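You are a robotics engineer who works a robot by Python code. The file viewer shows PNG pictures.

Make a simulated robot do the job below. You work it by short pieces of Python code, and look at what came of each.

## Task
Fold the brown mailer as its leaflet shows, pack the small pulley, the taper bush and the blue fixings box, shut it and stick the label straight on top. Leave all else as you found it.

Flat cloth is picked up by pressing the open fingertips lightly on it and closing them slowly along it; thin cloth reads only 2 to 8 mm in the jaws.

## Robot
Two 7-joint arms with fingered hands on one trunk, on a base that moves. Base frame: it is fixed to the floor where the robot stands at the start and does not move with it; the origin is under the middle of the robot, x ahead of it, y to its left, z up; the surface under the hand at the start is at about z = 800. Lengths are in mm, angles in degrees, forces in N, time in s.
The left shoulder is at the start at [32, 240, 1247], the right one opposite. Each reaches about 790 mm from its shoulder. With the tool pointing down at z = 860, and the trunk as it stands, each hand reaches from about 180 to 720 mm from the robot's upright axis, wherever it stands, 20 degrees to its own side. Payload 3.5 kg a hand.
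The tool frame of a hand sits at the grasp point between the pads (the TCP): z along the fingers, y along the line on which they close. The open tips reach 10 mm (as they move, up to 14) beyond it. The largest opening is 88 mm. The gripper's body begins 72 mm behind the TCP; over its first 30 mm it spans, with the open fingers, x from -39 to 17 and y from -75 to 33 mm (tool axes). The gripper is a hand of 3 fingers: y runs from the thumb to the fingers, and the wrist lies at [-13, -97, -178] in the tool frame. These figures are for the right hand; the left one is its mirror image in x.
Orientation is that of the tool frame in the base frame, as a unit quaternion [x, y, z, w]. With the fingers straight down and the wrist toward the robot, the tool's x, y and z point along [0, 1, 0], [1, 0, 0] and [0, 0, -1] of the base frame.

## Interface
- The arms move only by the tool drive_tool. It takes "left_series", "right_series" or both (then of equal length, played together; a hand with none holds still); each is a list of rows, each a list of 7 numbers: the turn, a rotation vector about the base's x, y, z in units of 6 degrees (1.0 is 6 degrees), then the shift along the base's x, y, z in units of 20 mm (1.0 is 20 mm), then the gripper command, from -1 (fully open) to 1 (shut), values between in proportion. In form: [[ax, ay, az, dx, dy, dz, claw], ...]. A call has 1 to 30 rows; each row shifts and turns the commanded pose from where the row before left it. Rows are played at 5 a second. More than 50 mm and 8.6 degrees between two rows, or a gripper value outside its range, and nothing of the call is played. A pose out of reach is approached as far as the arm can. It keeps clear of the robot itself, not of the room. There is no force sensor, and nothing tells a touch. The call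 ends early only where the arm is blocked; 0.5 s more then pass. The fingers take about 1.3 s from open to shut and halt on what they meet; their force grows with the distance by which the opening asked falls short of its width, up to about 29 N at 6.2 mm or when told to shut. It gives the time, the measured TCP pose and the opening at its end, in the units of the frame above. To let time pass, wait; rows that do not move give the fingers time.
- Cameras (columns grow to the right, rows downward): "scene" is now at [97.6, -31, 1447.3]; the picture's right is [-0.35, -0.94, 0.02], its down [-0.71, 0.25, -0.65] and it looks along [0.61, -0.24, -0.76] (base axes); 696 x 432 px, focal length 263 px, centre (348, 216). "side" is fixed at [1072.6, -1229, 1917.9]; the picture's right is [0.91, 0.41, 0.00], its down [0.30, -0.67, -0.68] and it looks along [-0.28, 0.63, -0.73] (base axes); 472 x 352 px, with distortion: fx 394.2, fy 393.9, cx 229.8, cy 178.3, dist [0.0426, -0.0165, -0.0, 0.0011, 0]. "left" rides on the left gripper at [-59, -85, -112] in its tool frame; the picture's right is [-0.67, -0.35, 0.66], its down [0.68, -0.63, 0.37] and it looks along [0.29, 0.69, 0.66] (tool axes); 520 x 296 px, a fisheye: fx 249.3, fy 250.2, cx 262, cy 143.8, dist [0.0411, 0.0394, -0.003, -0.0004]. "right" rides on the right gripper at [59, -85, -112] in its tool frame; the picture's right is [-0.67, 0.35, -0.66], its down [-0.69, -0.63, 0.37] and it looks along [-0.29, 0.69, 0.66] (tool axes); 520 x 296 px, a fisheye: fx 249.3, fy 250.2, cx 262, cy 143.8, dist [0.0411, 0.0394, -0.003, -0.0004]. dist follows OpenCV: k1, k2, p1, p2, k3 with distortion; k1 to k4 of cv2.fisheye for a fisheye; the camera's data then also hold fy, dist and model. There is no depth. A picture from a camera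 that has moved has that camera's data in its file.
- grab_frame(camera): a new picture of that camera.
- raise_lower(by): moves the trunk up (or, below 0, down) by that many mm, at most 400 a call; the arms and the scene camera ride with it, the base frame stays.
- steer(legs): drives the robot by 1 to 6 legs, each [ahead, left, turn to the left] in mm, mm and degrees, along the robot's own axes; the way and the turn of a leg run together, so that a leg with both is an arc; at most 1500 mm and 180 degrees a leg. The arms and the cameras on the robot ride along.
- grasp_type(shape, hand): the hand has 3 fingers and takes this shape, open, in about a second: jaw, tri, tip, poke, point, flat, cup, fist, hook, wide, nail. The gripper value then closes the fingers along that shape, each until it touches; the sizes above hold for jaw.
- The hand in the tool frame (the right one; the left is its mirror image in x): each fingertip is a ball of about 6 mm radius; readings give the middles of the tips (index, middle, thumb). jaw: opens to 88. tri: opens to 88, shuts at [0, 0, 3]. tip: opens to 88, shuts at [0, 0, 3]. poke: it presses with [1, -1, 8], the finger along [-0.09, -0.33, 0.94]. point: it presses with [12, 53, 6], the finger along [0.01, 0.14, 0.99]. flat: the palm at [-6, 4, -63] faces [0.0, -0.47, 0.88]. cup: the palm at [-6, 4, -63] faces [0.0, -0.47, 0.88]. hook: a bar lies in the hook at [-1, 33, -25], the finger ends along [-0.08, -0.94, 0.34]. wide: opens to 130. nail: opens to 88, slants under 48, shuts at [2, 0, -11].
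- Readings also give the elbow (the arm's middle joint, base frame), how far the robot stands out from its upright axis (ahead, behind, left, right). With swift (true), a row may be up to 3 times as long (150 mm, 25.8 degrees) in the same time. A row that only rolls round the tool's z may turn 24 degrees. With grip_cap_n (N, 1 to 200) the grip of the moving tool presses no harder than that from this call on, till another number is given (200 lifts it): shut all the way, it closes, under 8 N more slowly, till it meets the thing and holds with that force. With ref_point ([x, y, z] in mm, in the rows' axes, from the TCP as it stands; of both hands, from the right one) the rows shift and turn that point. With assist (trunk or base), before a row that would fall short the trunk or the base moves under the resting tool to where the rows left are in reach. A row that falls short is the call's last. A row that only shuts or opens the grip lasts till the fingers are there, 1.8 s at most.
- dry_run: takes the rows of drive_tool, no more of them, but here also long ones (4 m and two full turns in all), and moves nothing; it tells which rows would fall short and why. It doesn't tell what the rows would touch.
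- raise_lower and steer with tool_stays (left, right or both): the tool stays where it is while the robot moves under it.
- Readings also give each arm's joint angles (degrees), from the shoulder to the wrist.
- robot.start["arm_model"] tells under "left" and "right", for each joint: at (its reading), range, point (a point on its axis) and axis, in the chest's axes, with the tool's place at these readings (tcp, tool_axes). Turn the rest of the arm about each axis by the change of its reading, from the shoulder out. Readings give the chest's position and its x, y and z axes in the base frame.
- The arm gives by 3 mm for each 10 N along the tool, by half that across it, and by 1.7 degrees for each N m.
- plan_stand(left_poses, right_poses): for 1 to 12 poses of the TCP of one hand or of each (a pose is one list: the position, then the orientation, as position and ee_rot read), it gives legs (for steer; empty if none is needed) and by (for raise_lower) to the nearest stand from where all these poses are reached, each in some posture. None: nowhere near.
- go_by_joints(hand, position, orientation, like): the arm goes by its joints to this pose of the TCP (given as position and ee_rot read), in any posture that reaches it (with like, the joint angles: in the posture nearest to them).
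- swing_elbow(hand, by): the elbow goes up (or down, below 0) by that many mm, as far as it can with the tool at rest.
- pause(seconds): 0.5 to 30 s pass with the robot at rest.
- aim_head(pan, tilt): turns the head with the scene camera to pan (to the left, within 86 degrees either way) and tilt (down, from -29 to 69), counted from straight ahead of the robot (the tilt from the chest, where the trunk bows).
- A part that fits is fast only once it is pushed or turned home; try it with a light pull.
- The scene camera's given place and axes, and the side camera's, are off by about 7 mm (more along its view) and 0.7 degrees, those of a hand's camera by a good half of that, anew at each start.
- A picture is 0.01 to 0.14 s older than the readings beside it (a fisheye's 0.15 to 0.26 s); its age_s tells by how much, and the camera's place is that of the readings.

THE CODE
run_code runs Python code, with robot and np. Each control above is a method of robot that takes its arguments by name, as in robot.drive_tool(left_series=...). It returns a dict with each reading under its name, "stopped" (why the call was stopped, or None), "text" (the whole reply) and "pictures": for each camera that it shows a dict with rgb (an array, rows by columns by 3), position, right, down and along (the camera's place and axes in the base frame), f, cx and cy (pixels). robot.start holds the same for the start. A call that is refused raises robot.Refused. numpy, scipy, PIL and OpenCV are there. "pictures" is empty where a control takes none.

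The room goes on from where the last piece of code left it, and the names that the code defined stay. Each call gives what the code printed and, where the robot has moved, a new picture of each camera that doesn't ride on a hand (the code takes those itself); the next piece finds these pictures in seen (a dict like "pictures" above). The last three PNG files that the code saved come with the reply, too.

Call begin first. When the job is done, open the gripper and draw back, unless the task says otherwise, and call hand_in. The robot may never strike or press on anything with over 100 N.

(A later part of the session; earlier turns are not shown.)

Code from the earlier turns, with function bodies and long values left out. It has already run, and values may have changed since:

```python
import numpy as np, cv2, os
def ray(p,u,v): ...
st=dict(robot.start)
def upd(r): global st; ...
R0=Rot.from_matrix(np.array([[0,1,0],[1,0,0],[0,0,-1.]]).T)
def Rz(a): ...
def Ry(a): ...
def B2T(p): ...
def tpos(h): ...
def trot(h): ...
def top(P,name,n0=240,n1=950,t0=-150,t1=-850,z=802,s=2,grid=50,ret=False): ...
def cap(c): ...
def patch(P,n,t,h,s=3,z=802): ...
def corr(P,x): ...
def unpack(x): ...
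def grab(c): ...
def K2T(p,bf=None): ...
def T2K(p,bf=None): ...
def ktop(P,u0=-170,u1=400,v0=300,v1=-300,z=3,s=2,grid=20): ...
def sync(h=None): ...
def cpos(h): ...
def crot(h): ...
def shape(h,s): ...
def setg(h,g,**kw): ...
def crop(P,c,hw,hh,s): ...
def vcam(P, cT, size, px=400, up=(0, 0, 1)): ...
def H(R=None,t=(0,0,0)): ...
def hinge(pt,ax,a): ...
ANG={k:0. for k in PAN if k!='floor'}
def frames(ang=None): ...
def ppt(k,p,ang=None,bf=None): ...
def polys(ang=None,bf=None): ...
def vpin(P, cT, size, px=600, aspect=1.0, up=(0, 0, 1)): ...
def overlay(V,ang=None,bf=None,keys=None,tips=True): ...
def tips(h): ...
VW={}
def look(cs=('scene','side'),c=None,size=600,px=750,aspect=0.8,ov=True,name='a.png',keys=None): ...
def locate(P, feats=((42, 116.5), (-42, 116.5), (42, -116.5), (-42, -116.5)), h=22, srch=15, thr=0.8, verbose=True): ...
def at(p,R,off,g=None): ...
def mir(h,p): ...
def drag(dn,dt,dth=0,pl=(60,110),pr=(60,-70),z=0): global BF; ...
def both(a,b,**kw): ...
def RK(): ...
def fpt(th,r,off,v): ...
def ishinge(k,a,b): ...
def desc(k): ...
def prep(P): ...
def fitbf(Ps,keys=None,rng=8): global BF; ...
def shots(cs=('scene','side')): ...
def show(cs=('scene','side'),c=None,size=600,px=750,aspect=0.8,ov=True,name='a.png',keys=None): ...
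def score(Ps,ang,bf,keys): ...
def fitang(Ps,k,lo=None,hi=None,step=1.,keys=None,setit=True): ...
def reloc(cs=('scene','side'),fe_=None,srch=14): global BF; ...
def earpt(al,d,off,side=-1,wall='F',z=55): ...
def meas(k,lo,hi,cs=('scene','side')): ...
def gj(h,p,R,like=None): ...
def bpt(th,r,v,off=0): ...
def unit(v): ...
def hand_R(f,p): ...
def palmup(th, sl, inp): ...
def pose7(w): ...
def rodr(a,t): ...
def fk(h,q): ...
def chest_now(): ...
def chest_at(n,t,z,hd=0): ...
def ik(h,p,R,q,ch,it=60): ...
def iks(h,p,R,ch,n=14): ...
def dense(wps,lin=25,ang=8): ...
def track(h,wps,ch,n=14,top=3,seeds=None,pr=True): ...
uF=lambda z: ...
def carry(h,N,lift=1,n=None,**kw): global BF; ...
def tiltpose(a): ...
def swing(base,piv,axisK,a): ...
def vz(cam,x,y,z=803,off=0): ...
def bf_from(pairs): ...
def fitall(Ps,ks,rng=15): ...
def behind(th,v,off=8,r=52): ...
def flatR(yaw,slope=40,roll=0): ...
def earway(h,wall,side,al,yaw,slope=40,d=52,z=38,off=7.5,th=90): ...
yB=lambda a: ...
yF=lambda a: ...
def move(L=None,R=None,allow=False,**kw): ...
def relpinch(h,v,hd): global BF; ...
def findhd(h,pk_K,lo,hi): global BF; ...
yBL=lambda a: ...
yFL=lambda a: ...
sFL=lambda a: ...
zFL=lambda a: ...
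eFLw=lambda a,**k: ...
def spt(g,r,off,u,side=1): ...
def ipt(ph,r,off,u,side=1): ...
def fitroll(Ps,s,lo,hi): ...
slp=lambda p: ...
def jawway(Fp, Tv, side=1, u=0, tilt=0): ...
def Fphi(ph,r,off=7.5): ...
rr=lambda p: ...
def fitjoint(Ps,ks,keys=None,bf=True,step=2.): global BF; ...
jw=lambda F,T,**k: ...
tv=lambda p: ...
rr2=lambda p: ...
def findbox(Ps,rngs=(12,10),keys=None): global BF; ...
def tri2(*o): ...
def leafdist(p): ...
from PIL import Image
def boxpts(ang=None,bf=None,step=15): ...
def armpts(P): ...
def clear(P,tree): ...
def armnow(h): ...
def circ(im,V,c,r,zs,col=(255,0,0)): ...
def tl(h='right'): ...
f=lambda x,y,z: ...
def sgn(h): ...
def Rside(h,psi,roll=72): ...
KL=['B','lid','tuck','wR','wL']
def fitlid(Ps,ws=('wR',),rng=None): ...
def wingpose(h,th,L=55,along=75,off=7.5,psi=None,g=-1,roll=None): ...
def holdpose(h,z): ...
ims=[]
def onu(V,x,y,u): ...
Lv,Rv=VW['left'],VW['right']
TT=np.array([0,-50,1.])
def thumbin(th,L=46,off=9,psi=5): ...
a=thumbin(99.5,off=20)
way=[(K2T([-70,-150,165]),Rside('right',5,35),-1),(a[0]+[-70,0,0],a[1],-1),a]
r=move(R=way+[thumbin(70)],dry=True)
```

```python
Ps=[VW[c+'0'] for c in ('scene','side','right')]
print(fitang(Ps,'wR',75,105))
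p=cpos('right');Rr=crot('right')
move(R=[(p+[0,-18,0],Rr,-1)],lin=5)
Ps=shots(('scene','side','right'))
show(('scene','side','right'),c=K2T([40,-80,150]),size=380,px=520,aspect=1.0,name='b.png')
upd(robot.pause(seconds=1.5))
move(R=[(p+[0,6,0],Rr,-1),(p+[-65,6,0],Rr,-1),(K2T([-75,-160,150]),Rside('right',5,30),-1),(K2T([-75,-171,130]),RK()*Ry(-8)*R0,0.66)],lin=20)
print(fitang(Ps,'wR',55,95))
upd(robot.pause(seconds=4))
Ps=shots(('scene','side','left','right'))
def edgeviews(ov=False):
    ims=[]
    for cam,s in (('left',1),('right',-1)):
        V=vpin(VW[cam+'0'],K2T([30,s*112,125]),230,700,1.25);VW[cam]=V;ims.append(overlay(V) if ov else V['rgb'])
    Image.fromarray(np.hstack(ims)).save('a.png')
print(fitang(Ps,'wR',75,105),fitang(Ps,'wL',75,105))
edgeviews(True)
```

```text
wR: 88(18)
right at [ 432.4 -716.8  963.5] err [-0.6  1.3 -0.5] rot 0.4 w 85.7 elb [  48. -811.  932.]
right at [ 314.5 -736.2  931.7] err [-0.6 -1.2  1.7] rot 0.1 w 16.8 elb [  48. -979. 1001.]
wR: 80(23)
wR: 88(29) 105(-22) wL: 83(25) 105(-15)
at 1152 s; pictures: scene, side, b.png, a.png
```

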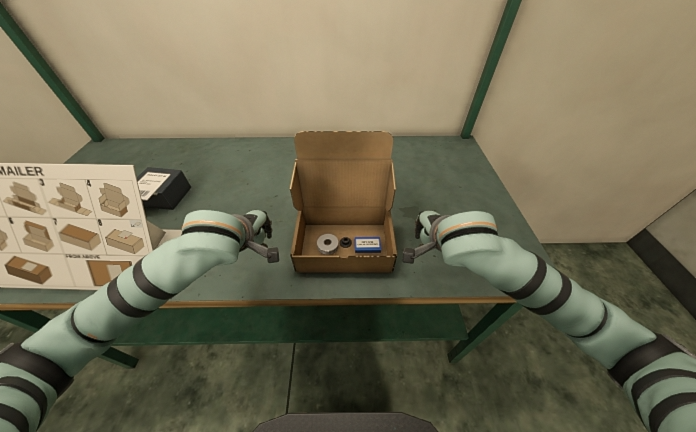

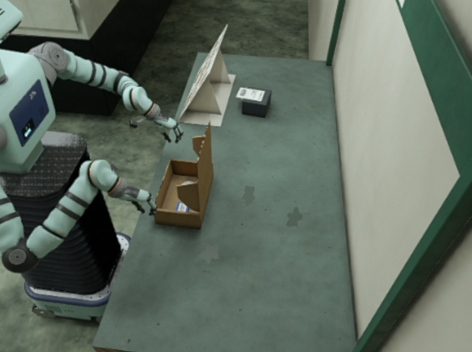

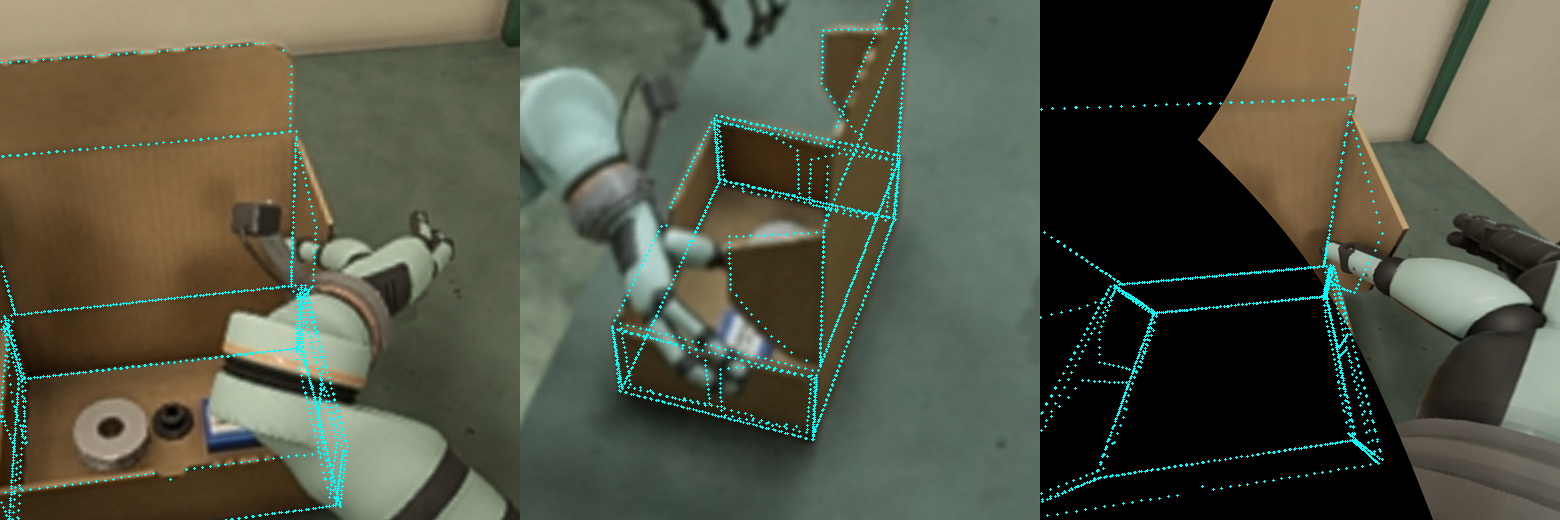

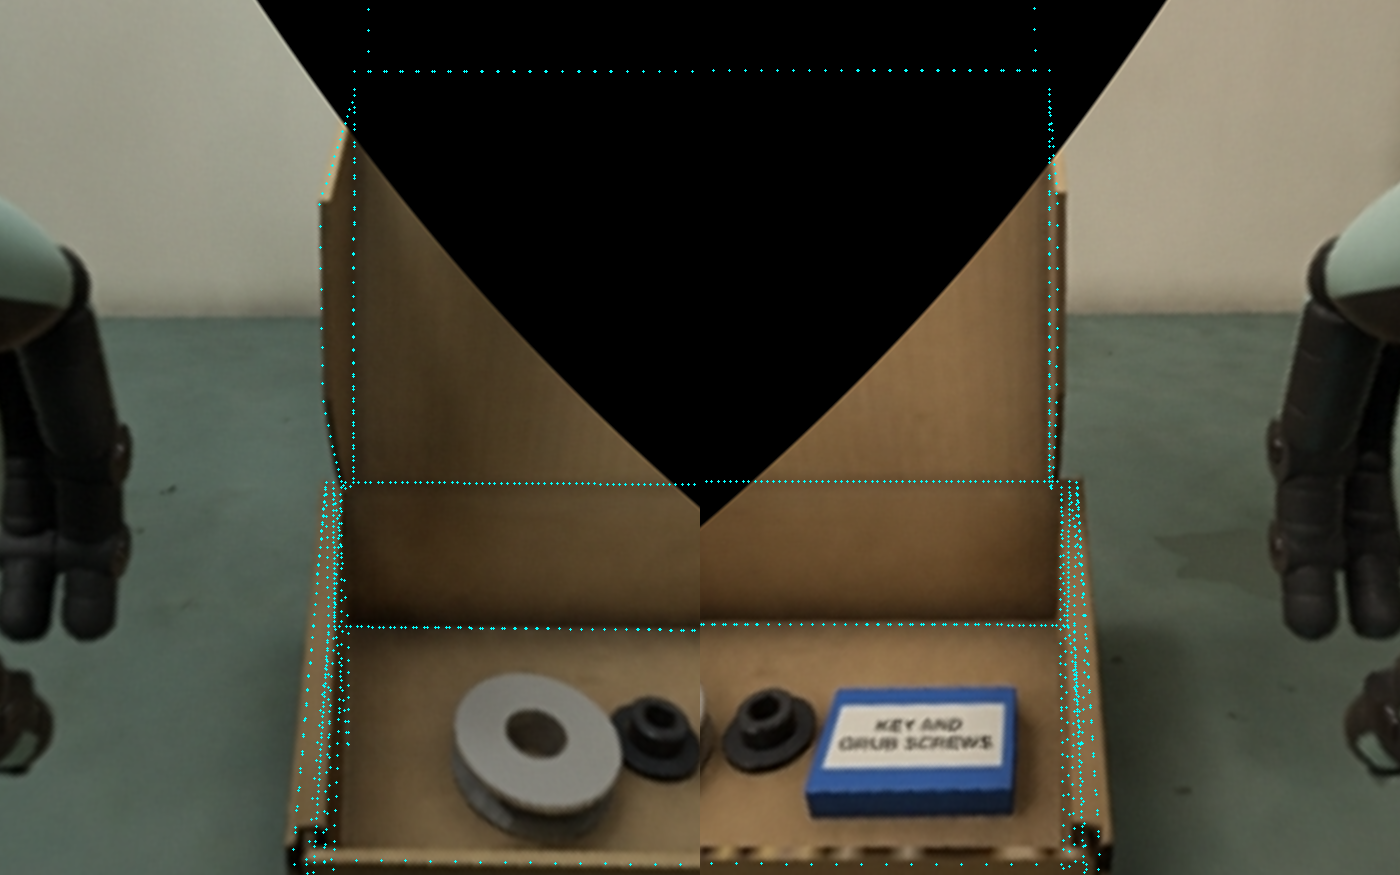

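```python
print(fitjoint(Ps,['B','lid','wL','wR','F'],bf=True))
def tuckpose(th,L=54,off=7.5,v=-5,pitch=-10,g=-0.4,yaw=8,lid=None):
    a={'tuck':th}
    if lid is not None: a['lid']=lid
    p=ppt('tuck',[310+L,v,1.5-off],a)
    return at(p,RK()*Rz(yaw)*Ry(pitch)*R0,[-2,22*(1-g)+6,3],g)
def suppose(lid=4,along=134,off=7.5,v=5):
    p=ppt('lid',[156+along,v,1.5+off],{'lid':lid})
    return at(p,Rside('left',33,100),[2,8,3],0.9)
for zc in (1190,1270):
    ch=chest_at(-167,-567,zc,0)
    s0=suppose(off=80)
    track('left',[(tpos('left'),trot('left'),0),(K2T([-90,90,190]),Rside('left',30,55),0),s0,suppose()],ch,seeds=[np.array(st['left_joint angles'])])
    t0=tuckpose(0,L=110,off=20)
    track('right',[(tpos('right'),trot('right'),0),(K2T([-60,-100,330]),t0[1],0),t0]+[tuckpose(t) for t in (0,45,90,110)],ch,seeds=[np.array(st['right_joint angles'])])
    print([ (round(m),q.round(0).tolist(),e.round(0).tolist()) for m,q,e,w in iks('right',t0[0],t0[1],ch)[:2]])
```

```text
BF [ 393.  -565.4   -0.3] B=88.3 lid=2.5 wL=82.2 wR=89.0 F=86.3 sc 1372
False -3 q0 [  34.   43.  -33.  124.   53. -106.   87.] q1 [ 16. -21. -16.  91. -82. -28. 170.] elb [ -78. -446.  899.] [  48. -155.  999.]
True 18 q0 [  35.   42.  -35.  124.   52. -109.   91.] q1 [  62.   21.  -40.  101.   56. -114.   90.] elb [  49. -978. 1002.] [ 194. -805. 1146.]
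[(60, [103.0, 37.0, -73.0, 81.0, 84.0, -84.0, 88.0], [188.0, -852.0, 1270.0]), (40, [79.0, 17.0, -28.0, 80.0, 63.0, -115.0, 77.0], [191.0, -796.0, 1135.0])]
False -5 q0 [  34.   43.  -33.  124.   53. -106.   87.] q1 [  7. -12. -24.  88. -73. -34. 170.] elb [ -86. -347.  972.] [  12. -165. 1062.]
True 26 q0 [  35.   42.  -35.  124.   52. -109.   91.] q1 [ 53.  20. -47.  92.  43. -95.  83.] elb [  14. -970. 1067.] [ 163. -812. 1193.]
[(55, [101.0, 33.0, -92.0, 77.0, 78.0, -64.0, 90.0], [169.0, -836.0, 1352.0]), (52, [84.0, 29.0, -63.0, 77.0, 68.0, -83.0, 84.0], [174.0, -843.0, 1268.0])]
at 1152 s; pictures: none, as the robot has not moved
```

```python
def suppose(lid=5,along=134,off=7.5,v=5,pitch=-72,yaw=-12):
    p=ppt('lid',[156+along,v,1.5+off],{'lid':lid})
    return at(p,RK()*Rz(yaw)*Ry(pitch)*R0,[2,50,3],-1)
for zc in (1190,1270):
    ch=chest_at(-167,-567,zc,0)
    s0=suppose(off=90)
    track('left',[(tpos('left'),trot('left'),0),(K2T([-60,90,190]),RK()*Rz(-12)*Ry(-45)*R0,0),s0,suppose()],ch,seeds=[np.array(st['left_joint angles'])])
s=suppose()
for nm,o in (('cam',[-59,-85,-112]),('wrist',[13,-97,-178]),('thumb',[0,-50,1]),('knuckle',[2,62,-50]),('body',[0,-75,-102])): print(nm,T2K(s[0]+s[1].apply(o)).round(0))
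```

```text
True 15 q0 [  34.   43.  -33.  124.   53. -106.   87.] q1 [ 41.  19. -53.  82. -64. -56. 126.] elb [  25. -276.  932.] [  77. -155.  999.]
True 22 q0 [  34.   43.  -33.  124.   53. -106.   87.] q1 [ 37.   9. -51.  57. -87. -56. 150.] elb [ -25. -325.  998.] [  49. -165. 1062.]
cam [-95. -23. 119.]
wrist [-145.   61.  128.]
thumb [ 33.  10. 117.]
knuckle [ 20.  15. 240.]
body [-70.  32. 125.]
at 1152 s; pictures: none, as the robot has not moved
```

```python
def tuckpose(th,L=54,off=7.5,v=-3,pitch=-4,g=-0.3,yaw=8,lid=None):
    a={'tuck':th}
    if lid is not None: a['lid']=lid
    p=ppt('tuck',[310+L,v,1.5-off],a)
    return at(p,RK()*Rz(yaw)*Ry(pitch)*R0,[-2,22*(1-g)+6,3],g)
t0=tuckpose(0,L=105,off=20)
s0=suppose(off=100,lid=2.5)
move(L=[(K2T([-75,130,190]),RK()*Rz(-12)*Ry(-35)*R0,-1),(s0[0]+[0,30,10],s0[1],-1),s0],R=[(K2T([-75,-160,240]),t0[1],-0.3),(K2T([-30,-80,345]),t0[1],-0.3),t0],free=True)
move(L=[suppose(off=22,lid=2.5)],R=[tuckpose(0,L=54,off=18)],lin=15,free=True)
print(T2K(tips('left')).round(1),T2K(tips('right')).round(1),st['left_joint angles'],st['right_joint angles'])
look(('scene','side','left','right'),c=K2T([50,0,215]),size=(400,450,300,300))
```

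```text
left at [ 355.8 -558.8  962.8] err [ 1.7 -0.4 -1.6] rot 0.2 w 81.7 elb [   9. -262.  923.]
right at [ 455.  -570.6 1137.3] err [-0.8  1.  -1. ] rot 0.3 w 57.3 elb [ 194. -803. 1171.]
left at [ 430.6 -560.2  965.4] err [-1.4 -1.3 -0.1] rot 0.2 w 81.7 elb [  56. -283.  944.]
right at [ 454.9 -571.7 1090.1] err [ 0.3 -0.   2.8] rot 0.2 w 57.3 elb [ 191. -813. 1145.]
[[ 53.6  -3.  209.9]
 [ 57.9  10.6 211.9]
 [ 23.5   8.2 117. ]] [[ 95.3   3.7 289.6]
 [ 96.8 -10.5 290.2]
 [ 28.1 -10.6 284.8]] [36.1, 17.1, -48.8, 85.7, -67.7, -52.2, 121.0] [79.8, 20.2, -38.4, 76.5, 69.1, -108.5, 80.1]
at 1161 s; pictures: scene, side, a.png
```

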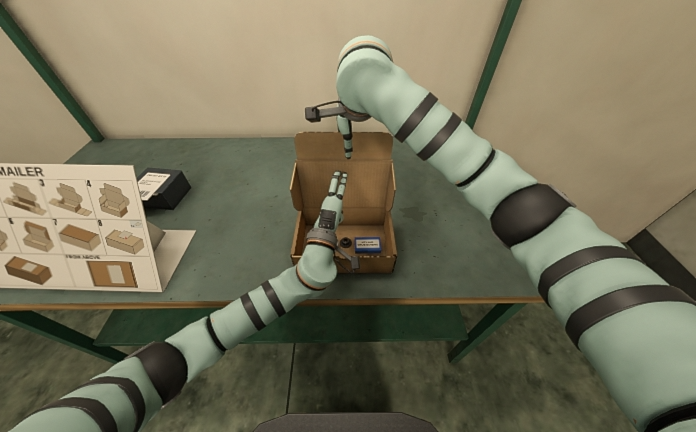

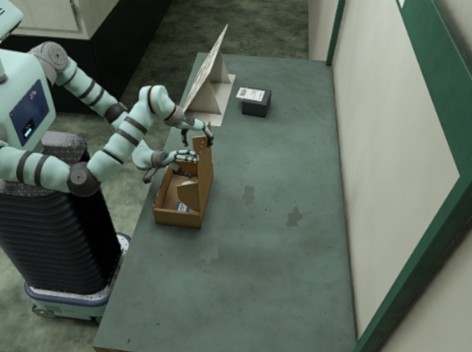

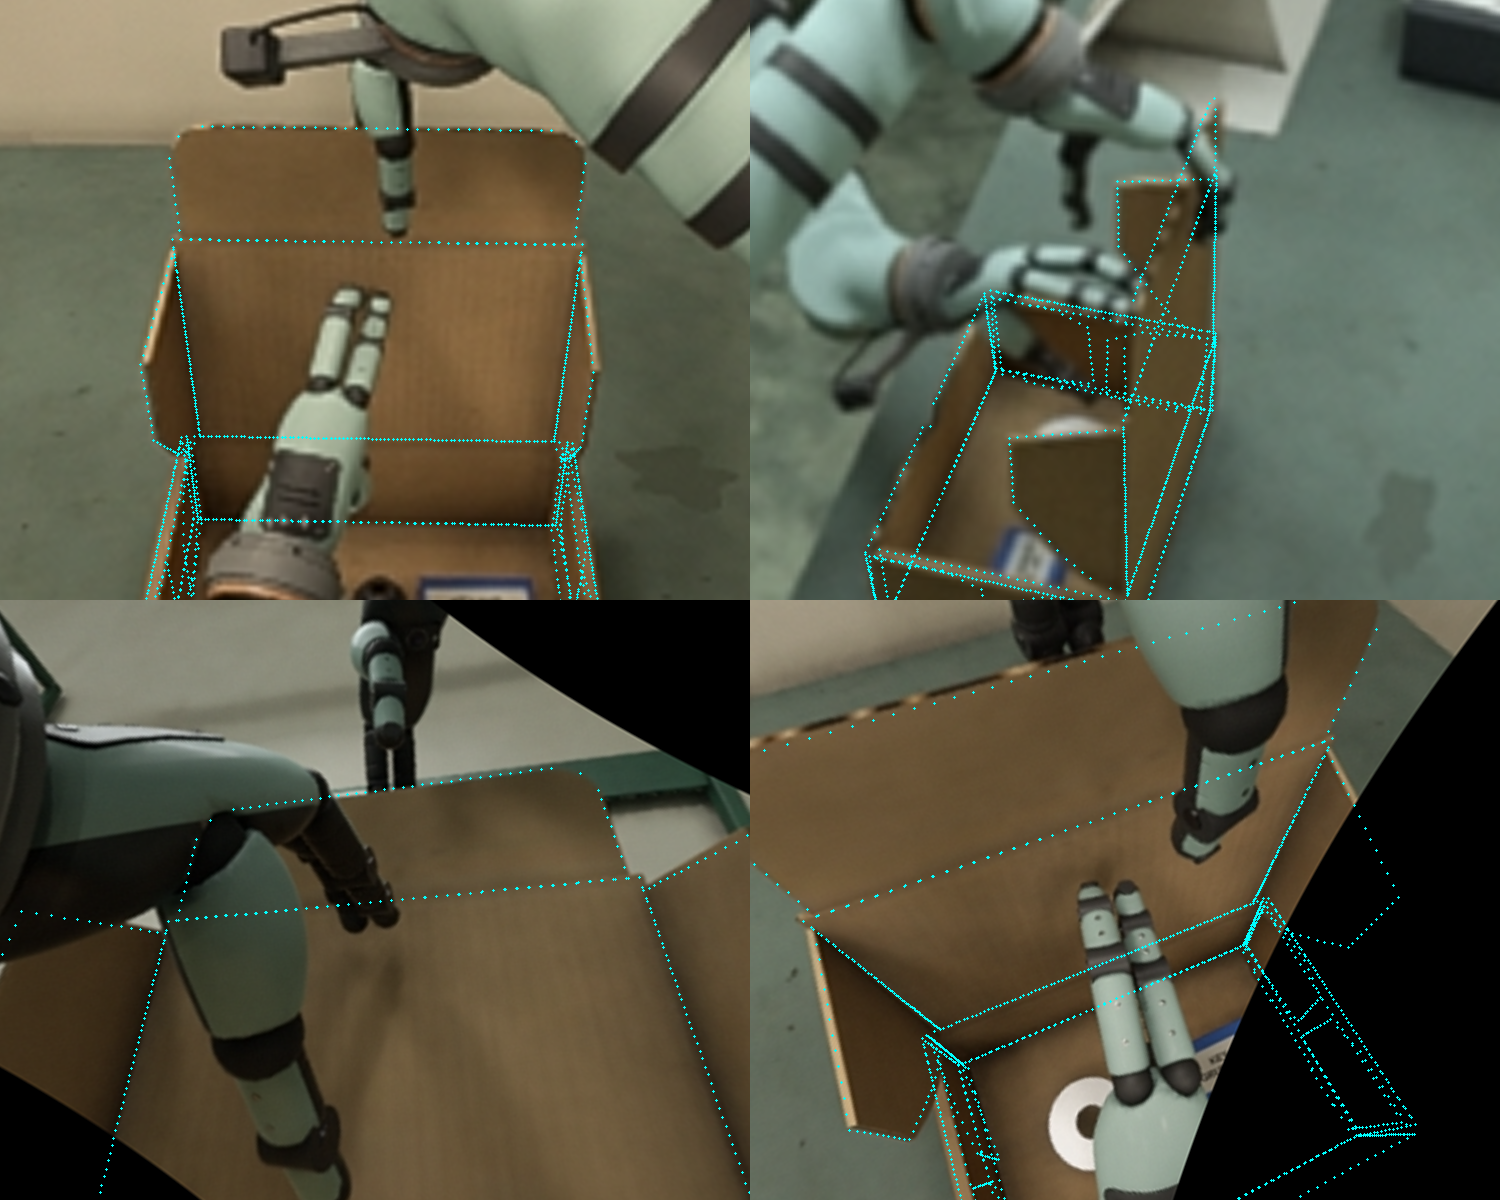

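```python
move(L=[suppose(lid=4.5)],R=[tuckpose(0,L=54,off=10)],lin=5)
move(R=[tuckpose(t,lid=l) for t,l in ((0,2.5),(3,5),(14,6),(27,6),(40,6))],lin=5)
print(T2K(tips('left')).round(1),T2K(tips('right')).round(1))
Ps=shots(('scene','side','left','right'))
ANG['lid']=6
print(fitang(Ps,'tuck',0,60));print(fitjoint(Ps,['B','lid','tuck'],bf=True,keys=KL+['F','oL','oR']))
show(('scene','side','left','right'),c=K2T([50,0,200]),size=(400,450,300,300))
```

```text
left at [ 442.5 -560.   965.1] err [ 0.6 -1.1 -0.2] rot 0.3 w 81.7 elb [  63. -285.  946.]
right at [ 446.8 -569.  1087.9] err [0.2 2.7 0.7] rot 0.2 w 57.3 elb [ 192. -813. 1141.]
right at [ 397.7 -570.5 1077.1] err [2.1 0.8 0.6] rot 0.4 w 58.0 elb [ 182. -830. 1118.]
[[ 62.2  -2.7 207.7]
 [ 67.1  11.  209. ]
 [ 33.1   8.8 114.6]] [[ 39.6   4.1 277.2]
 [ 40.6  -9.2 276.2]
 [-30.8 -10.1 271.4]]
tuck: 33(9) 27(8)
BF [ 397.6 -562.5   -5.9] B=88.9 lid=9.2 tuck=29.4 sc 310
at 1171 s; pictures: scene, side, a.png
```

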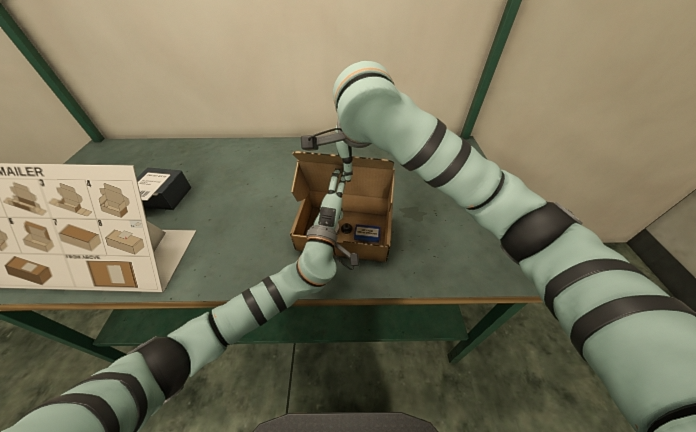

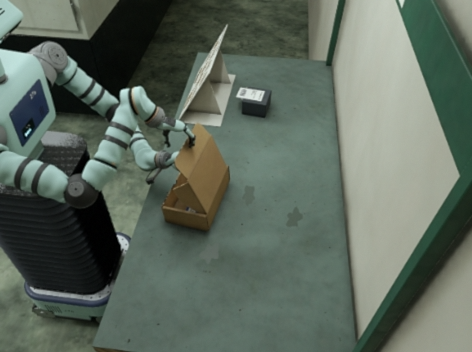

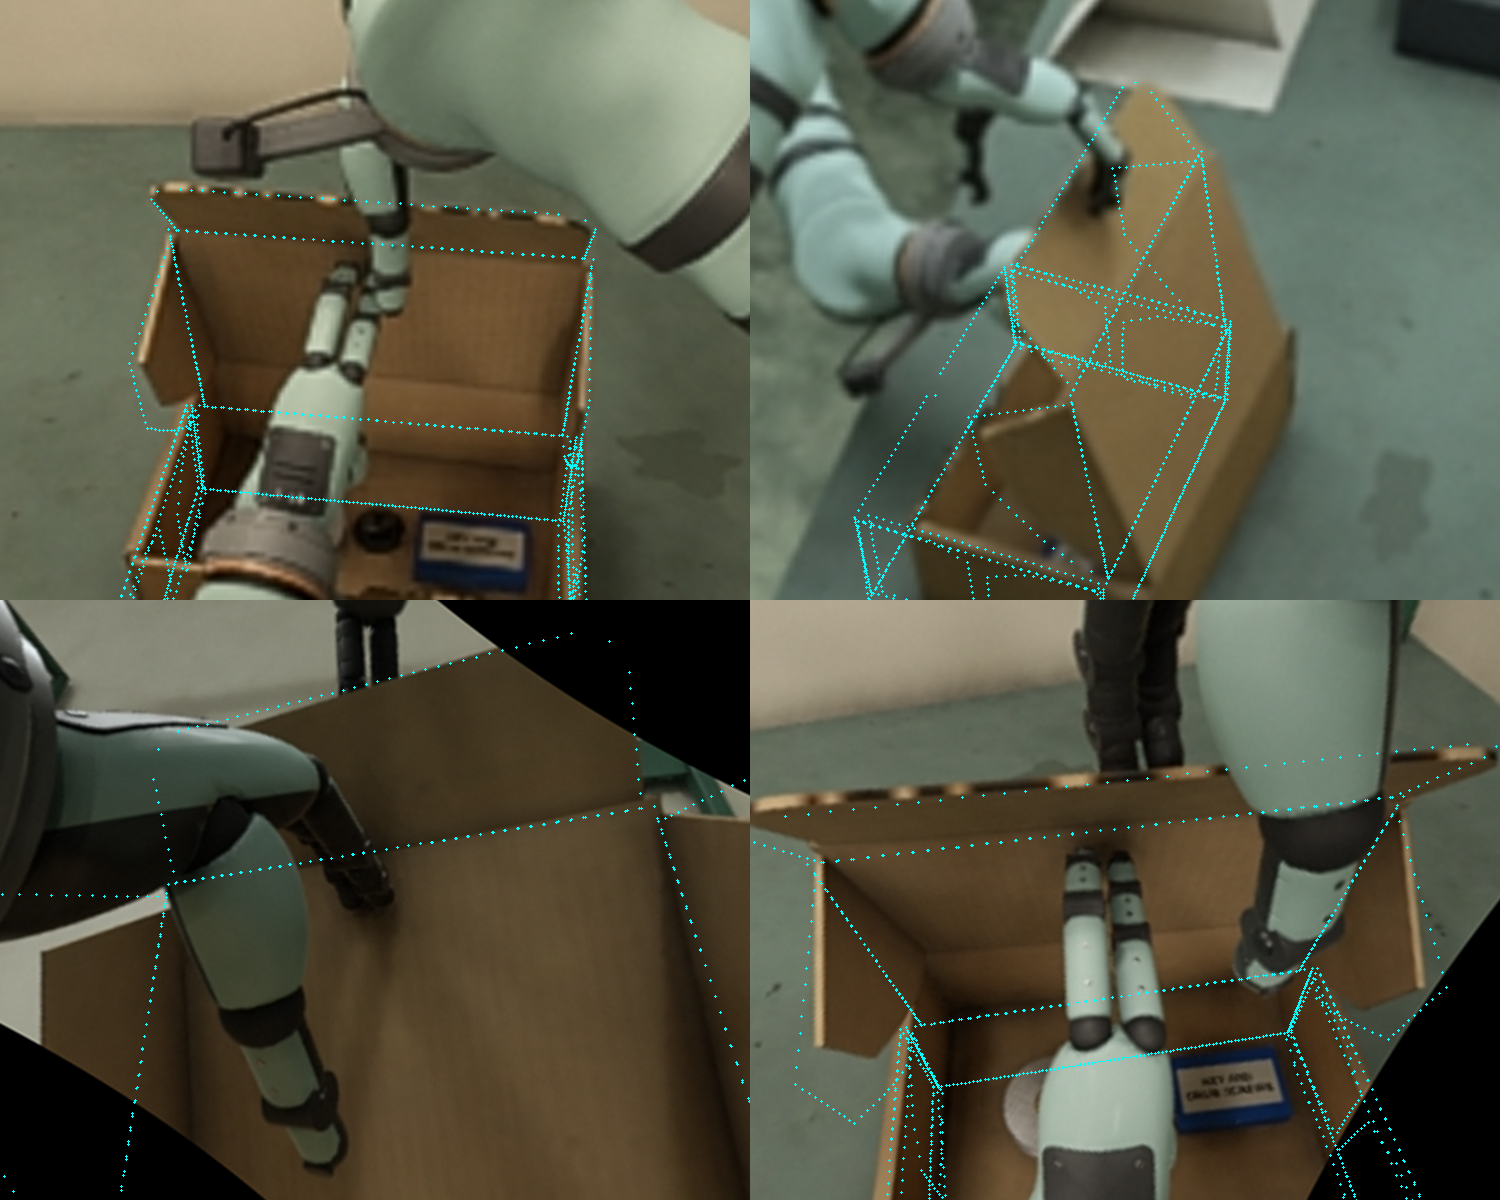

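```python
BF=np.array([432.,-566,-5.9]);ANG.update(lid=23,tuck=15,B=89.5)
print(findbox(Ps[:2],keys=['floor','F','B','oL','oR','sL','sR']))
print(fitang(Ps,'lid',10,40),fitang(Ps,'tuck',0,45))
print(fitjoint(Ps,['B','lid','tuck'],bf=True))
show(('scene','side','left','right'),c=K2T([20,0,150]),size=(450,450,350,350))
```

```text
None
lid: 20(150) 13(20) tuck: 16(31) 36(3)
BF [ 439.8 -564.4   -8.8] B=90.1 lid=19.9 tuck=15.3 sc 883
at 1171 s; pictures: a.png
```

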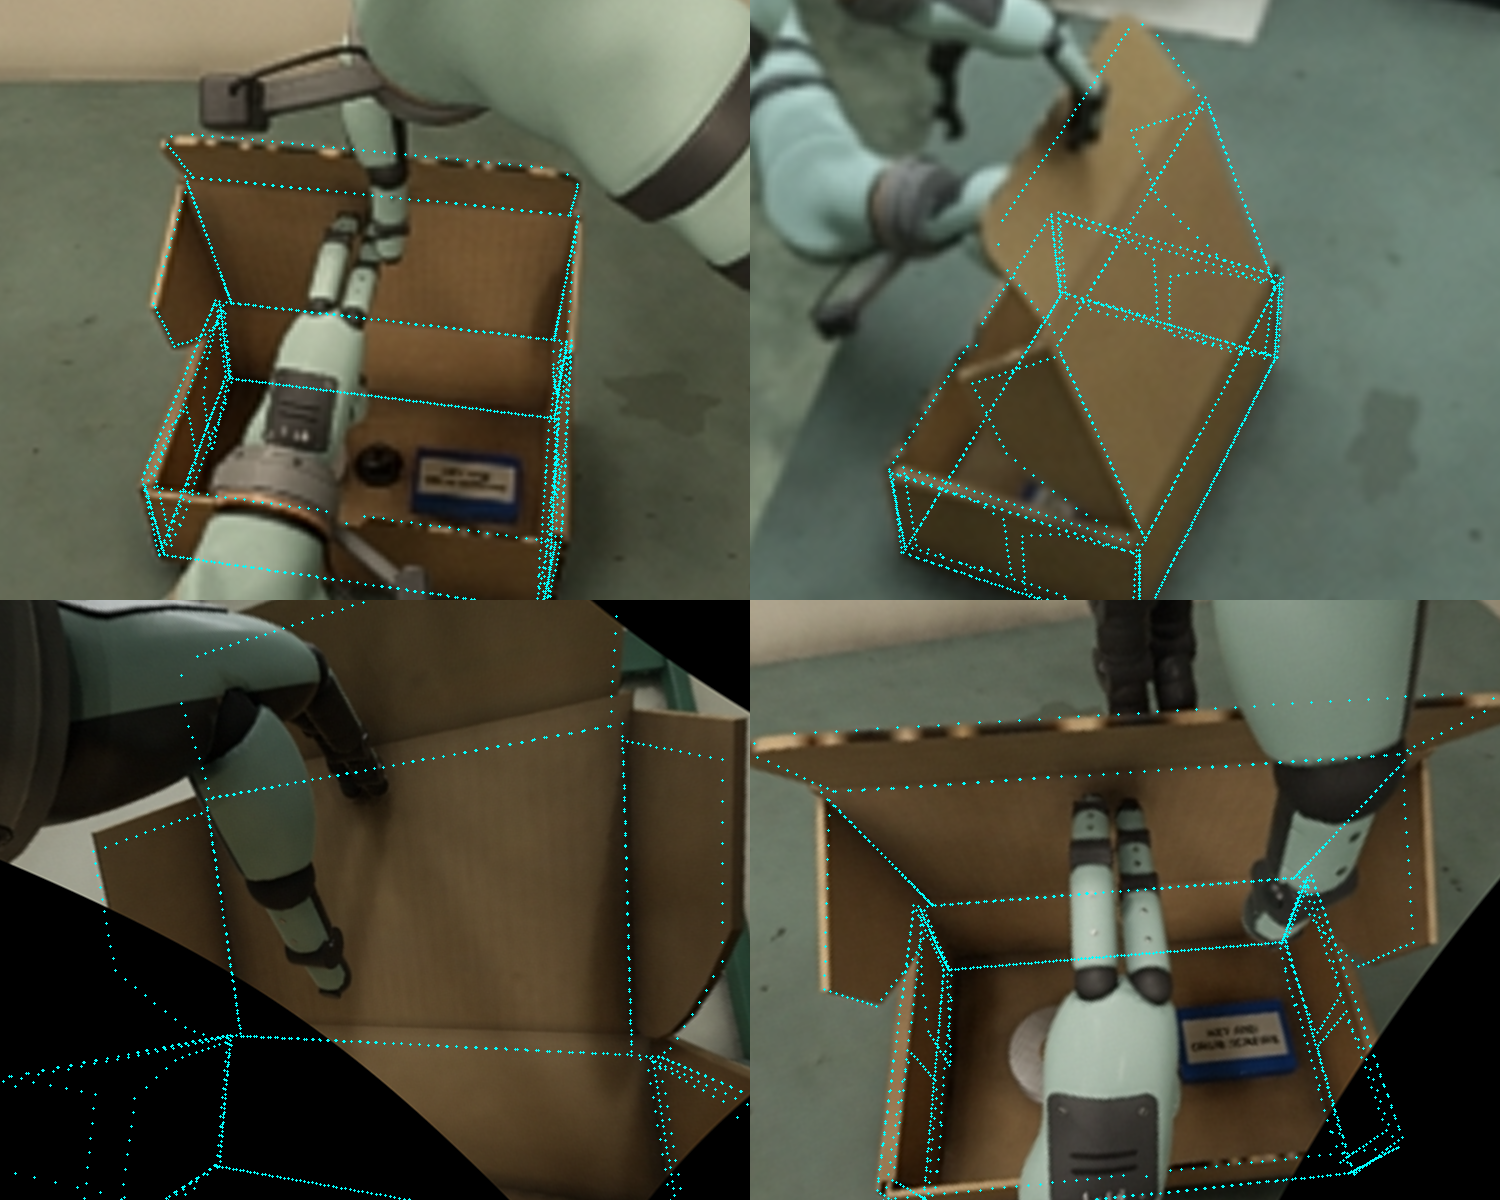

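```python
p=cpos('right');Rr=crot('right')
move(R=[(p+[20,0,8],Rr,None),(p+[50,0,14],Rr,None),(p+[92,-6,16],Rr,None)],lin=6)
Ps=shots(('scene','side','left','right'))
ANG.update(lid=6,tuck=3)
print(findbox(Ps[:2],keys=['floor','F','B','oL','oR','sL','sR']))
print(fitang(Ps,'lid',-5,25),fitang(Ps,'tuck',-5,25))
print(fitjoint(Ps,['B','lid','tuck'],bf=True))
print(T2K(tips('left')).round(1),T2K(tips('right')).round(1))
show(('scene','side','left','right'),c=K2T([20,0,170]),size=(450,450,350,350))
```

```text
right at [ 484.9 -577.9 1092. ] err [-2.7 -0.6 -0.5] rot 0.2 w 57.9 elb [ 196. -802. 1157.]
None
lid: 10(189) tuck: 4(55) 24(3)
BF [ 444.9 -566.    -9.3] B=90.0 lid=10.1 tuck=3.3 sc 1007
[[ 13.2  -0.6 207.3]
 [ 15.   13.7 209.6]
 [-17.7   6.1 114.3]] [[ 72.2   9.1 291.4]
 [ 77.5  -3.8 290.9]
 [  7.2 -15.9 286.5]]
at 1179 s; pictures: scene, side, a.png
```

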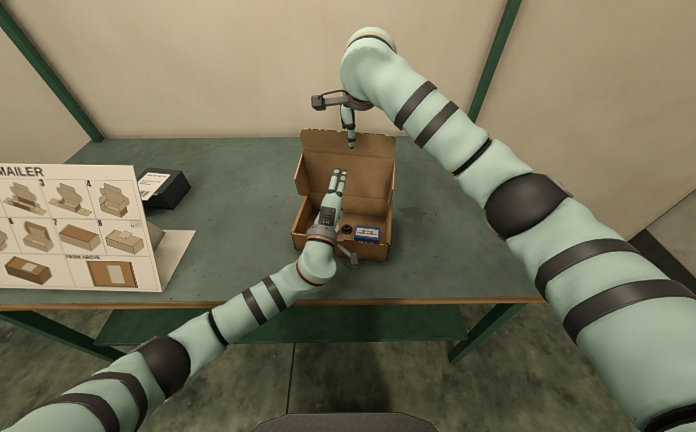

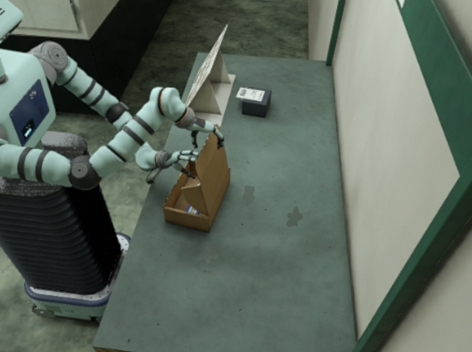

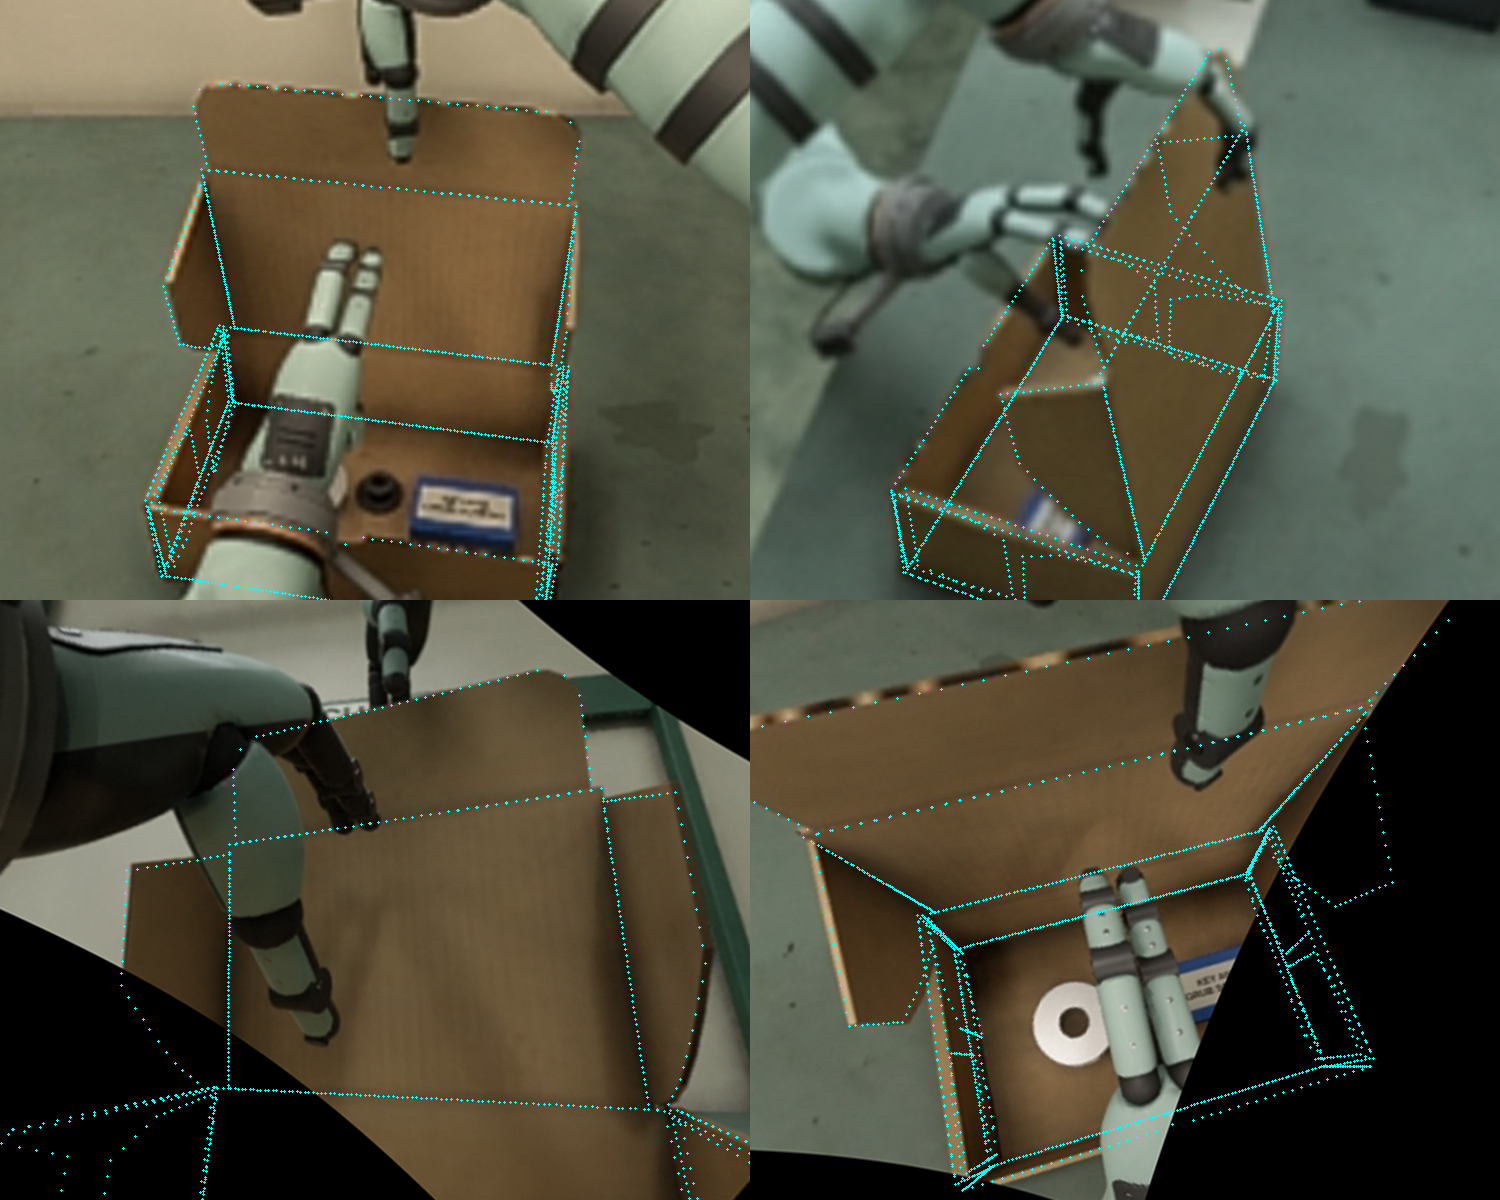

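```python
def tuckpinch(th,lid,L=50,v=0,lag=0,g=1,dn=0):
    a={'tuck':th,'lid':lid};p=ppt('tuck',[310+L,v,1.5],a)+[0,0,-dn]
    tot=th+lid+ANG['B']-90
    return at(p,RK()*Ry(-(tot-lag))*R0,[0,0,3],g)
TP=[(3,10,0),(25,14,0),(45,13,3),(70,10,10),(100,8,20)]
for st_ in ((-167,-567,1190,0),(-140,-480,1190,0),(-140,-560,1190,-9),(-140,-450,1190,-9),(-140,-480,1250,0)):
    ch=chest_at(*st_);print(st_)
    q0=ik('right',*tuckpinch(3,10)[:2],st['right_joint angles'],ch)[0]
    track('right',[tuckpinch(t,l,lag=g) for t,l,g in TP],ch,seeds=[q0])
    s=suppose(lid=13,along=150,v=0,pitch=-78,yaw=0)
    q,e,P=ik('left',s[0],s[1],st['left_joint angles'],ch);print('  left',round(e),q.round(0))
```

```text
(-167, -567, 1190, 0)
True 22 q0 [  82.   16.  -43.   70.   54. -108.   95.] q1 [  65.   12.  -82.   64.  -26. -112.  150.] elb [ 150. -824. 1036.] [ 192. -785. 1140.]
  left 0 [ 44.  11. -48.  69. -78. -57. 136.]
(-140, -480, 1190, 0)
True 27 q0 [  72.   29.  -38.   90.   60. -116.   96.] q1 [  56.   28.  -76.   85.  -35. -110.  145.] elb [ 154. -822. 1020.] [ 205. -780. 1113.]
  left 0 [ 47.  -2. -50.  60. -79. -63. 134.]
(-140, -560, 1190, -9)
True 21 q0 [  85.    8.  -46.   67.   53. -105.   93.] q1 [  68.    4.  -86.   61.  -27. -110.  151.] elb [ 140. -821. 1038.] [ 183. -780. 1148.]
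  left 0 [ 33.  19. -44.  85. -73. -61. 126.]
(-140, -450, 1190, -9)
True 27 q0 [  77.   23.  -41.   81.   57. -105.   87.] q1 [ 57.  21. -74.  77. -44. -98. 145.] elb [ 111. -806. 1014.] [ 170. -760. 1126.]
  left 0 [ 43.   2. -46.  66. -76. -66. 129.]
(-140, -480, 1250, 0)
True 18 q0 [  65.   27.  -43.   85.   51. -103.   92.] q1 [  48.   19.  -74.   66.  -44. -105.  154.] elb [ 119. -811. 1051.] [ 179. -759. 1153.]
  left 0 [ 50. -12. -52.  27. -87. -72. 161.]
at 1179 s; pictures: none, as the robot has not moved
```

```python
move(R=[tuckpinch(3.3,10,g=-0.3)],L=[suppose(lid=13,along=150,v=0,pitch=-78,yaw=0,off=20)],lin=10,ang=4,free=True)
print(T2K(tips('right')).round(1))
setg('right',0.75,grip_cap_n=200);setg('right',1)
print(st['right_width'],T2K(tips('right')).round(1))
move(L=[suppose(lid=13,along=150,v=0,pitch=-78,yaw=0)],lin=5)
print(T2K(tips('left')).round(1))
look(('scene','side','left','right'),c=K2T([30,0,210]),size=(400,400,300,300))
```

```text
left at [ 455.9 -569.9  970.7] err [-1.1  0.1 -1.2] rot 0.4 w 81.7 elb [  75. -311.  951.]
right at [ 484.2 -569.5 1083.2] err [-0.4  2.9  1.4] rot 0.3 w 57.9 elb [ 189. -785. 1141.]
[[ 72.7   7.7 288.2]
 [ 74.1  -6.1 287.9]
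 [  4.9   2.7 271.8]]
0.1 [[ 45.2   7.7 281.1]
 [ 46.3  -6.2 280.7]
 [ 35.9   1.9 280.1]]
left at [ 470.2 -572.6  976.9] err [ 1.2 -0.7  2.2] rot 0.2 w 81.7 elb [  83. -320.  964.]
[[ 38.6  -7.6 223. ]
 [ 40.3   6.9 224.8]
 [ 17.1  -2.5 127.3]]
at 1191 s; pictures: scene, side, a.png
```

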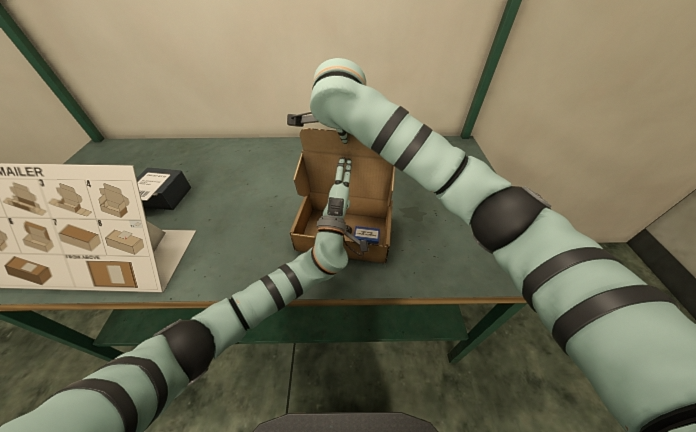

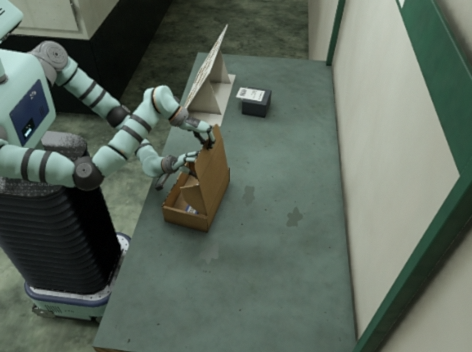

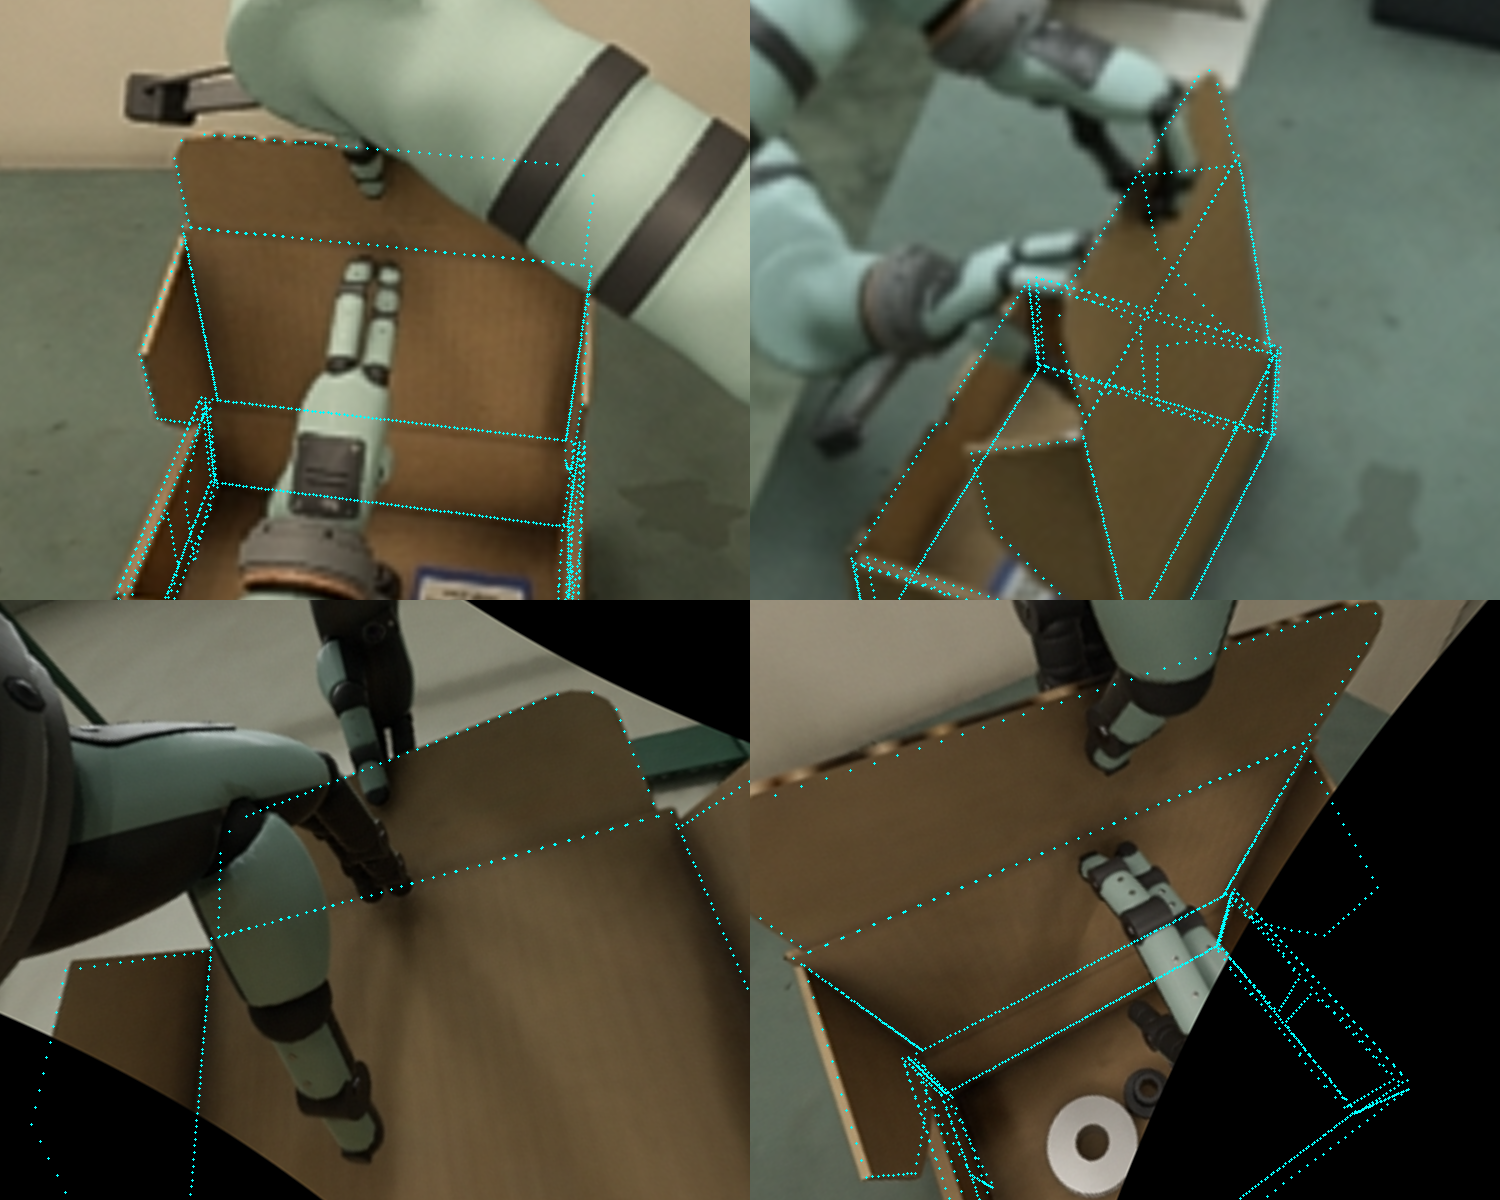

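```python
move(R=[tuckpinch(5,13),tuckpinch(15,13,dn=2),tuckpinch(26,13,dn=4,lag=3)],lin=4,ang=3)
print(st['right_width'],T2K(tips('right')).round(1),T2K(tips('left')).round(1))
Ps=shots(('scene','side','left','right'))
ANG.update(lid=13,tuck=25)
print(fitang(Ps,'lid',5,25),fitang(Ps,'tuck',5,45))
print(fitjoint(Ps,['lid','tuck'],bf=True))
show(('scene','side','left','right'),c=K2T([20,0,170]),size=(450,450,350,350))
```

```text
right at [ 455.8 -568.4 1066.3] err [-0.2 -0.6  0.4] rot 0.2 w 0.1 elb [ 176. -815. 1091.]
0.1 [[ 17.7   4.5 267.8]
 [ 16.6 -11.9 267.4]
 [  9.1  -0.8 262.1]] [[ 37.3  -8.4 222.9]
 [ 38.4   5.9 221.7]
 [ 15.9  -3.2 127.2]]
lid: 14(130) tuck: 24(43) 11(1)
BF [ 453.5 -568.2  -11.6] lid=16.6 tuck=21.1 sc 779
at 1198 s; pictures: scene, side, a.png
```

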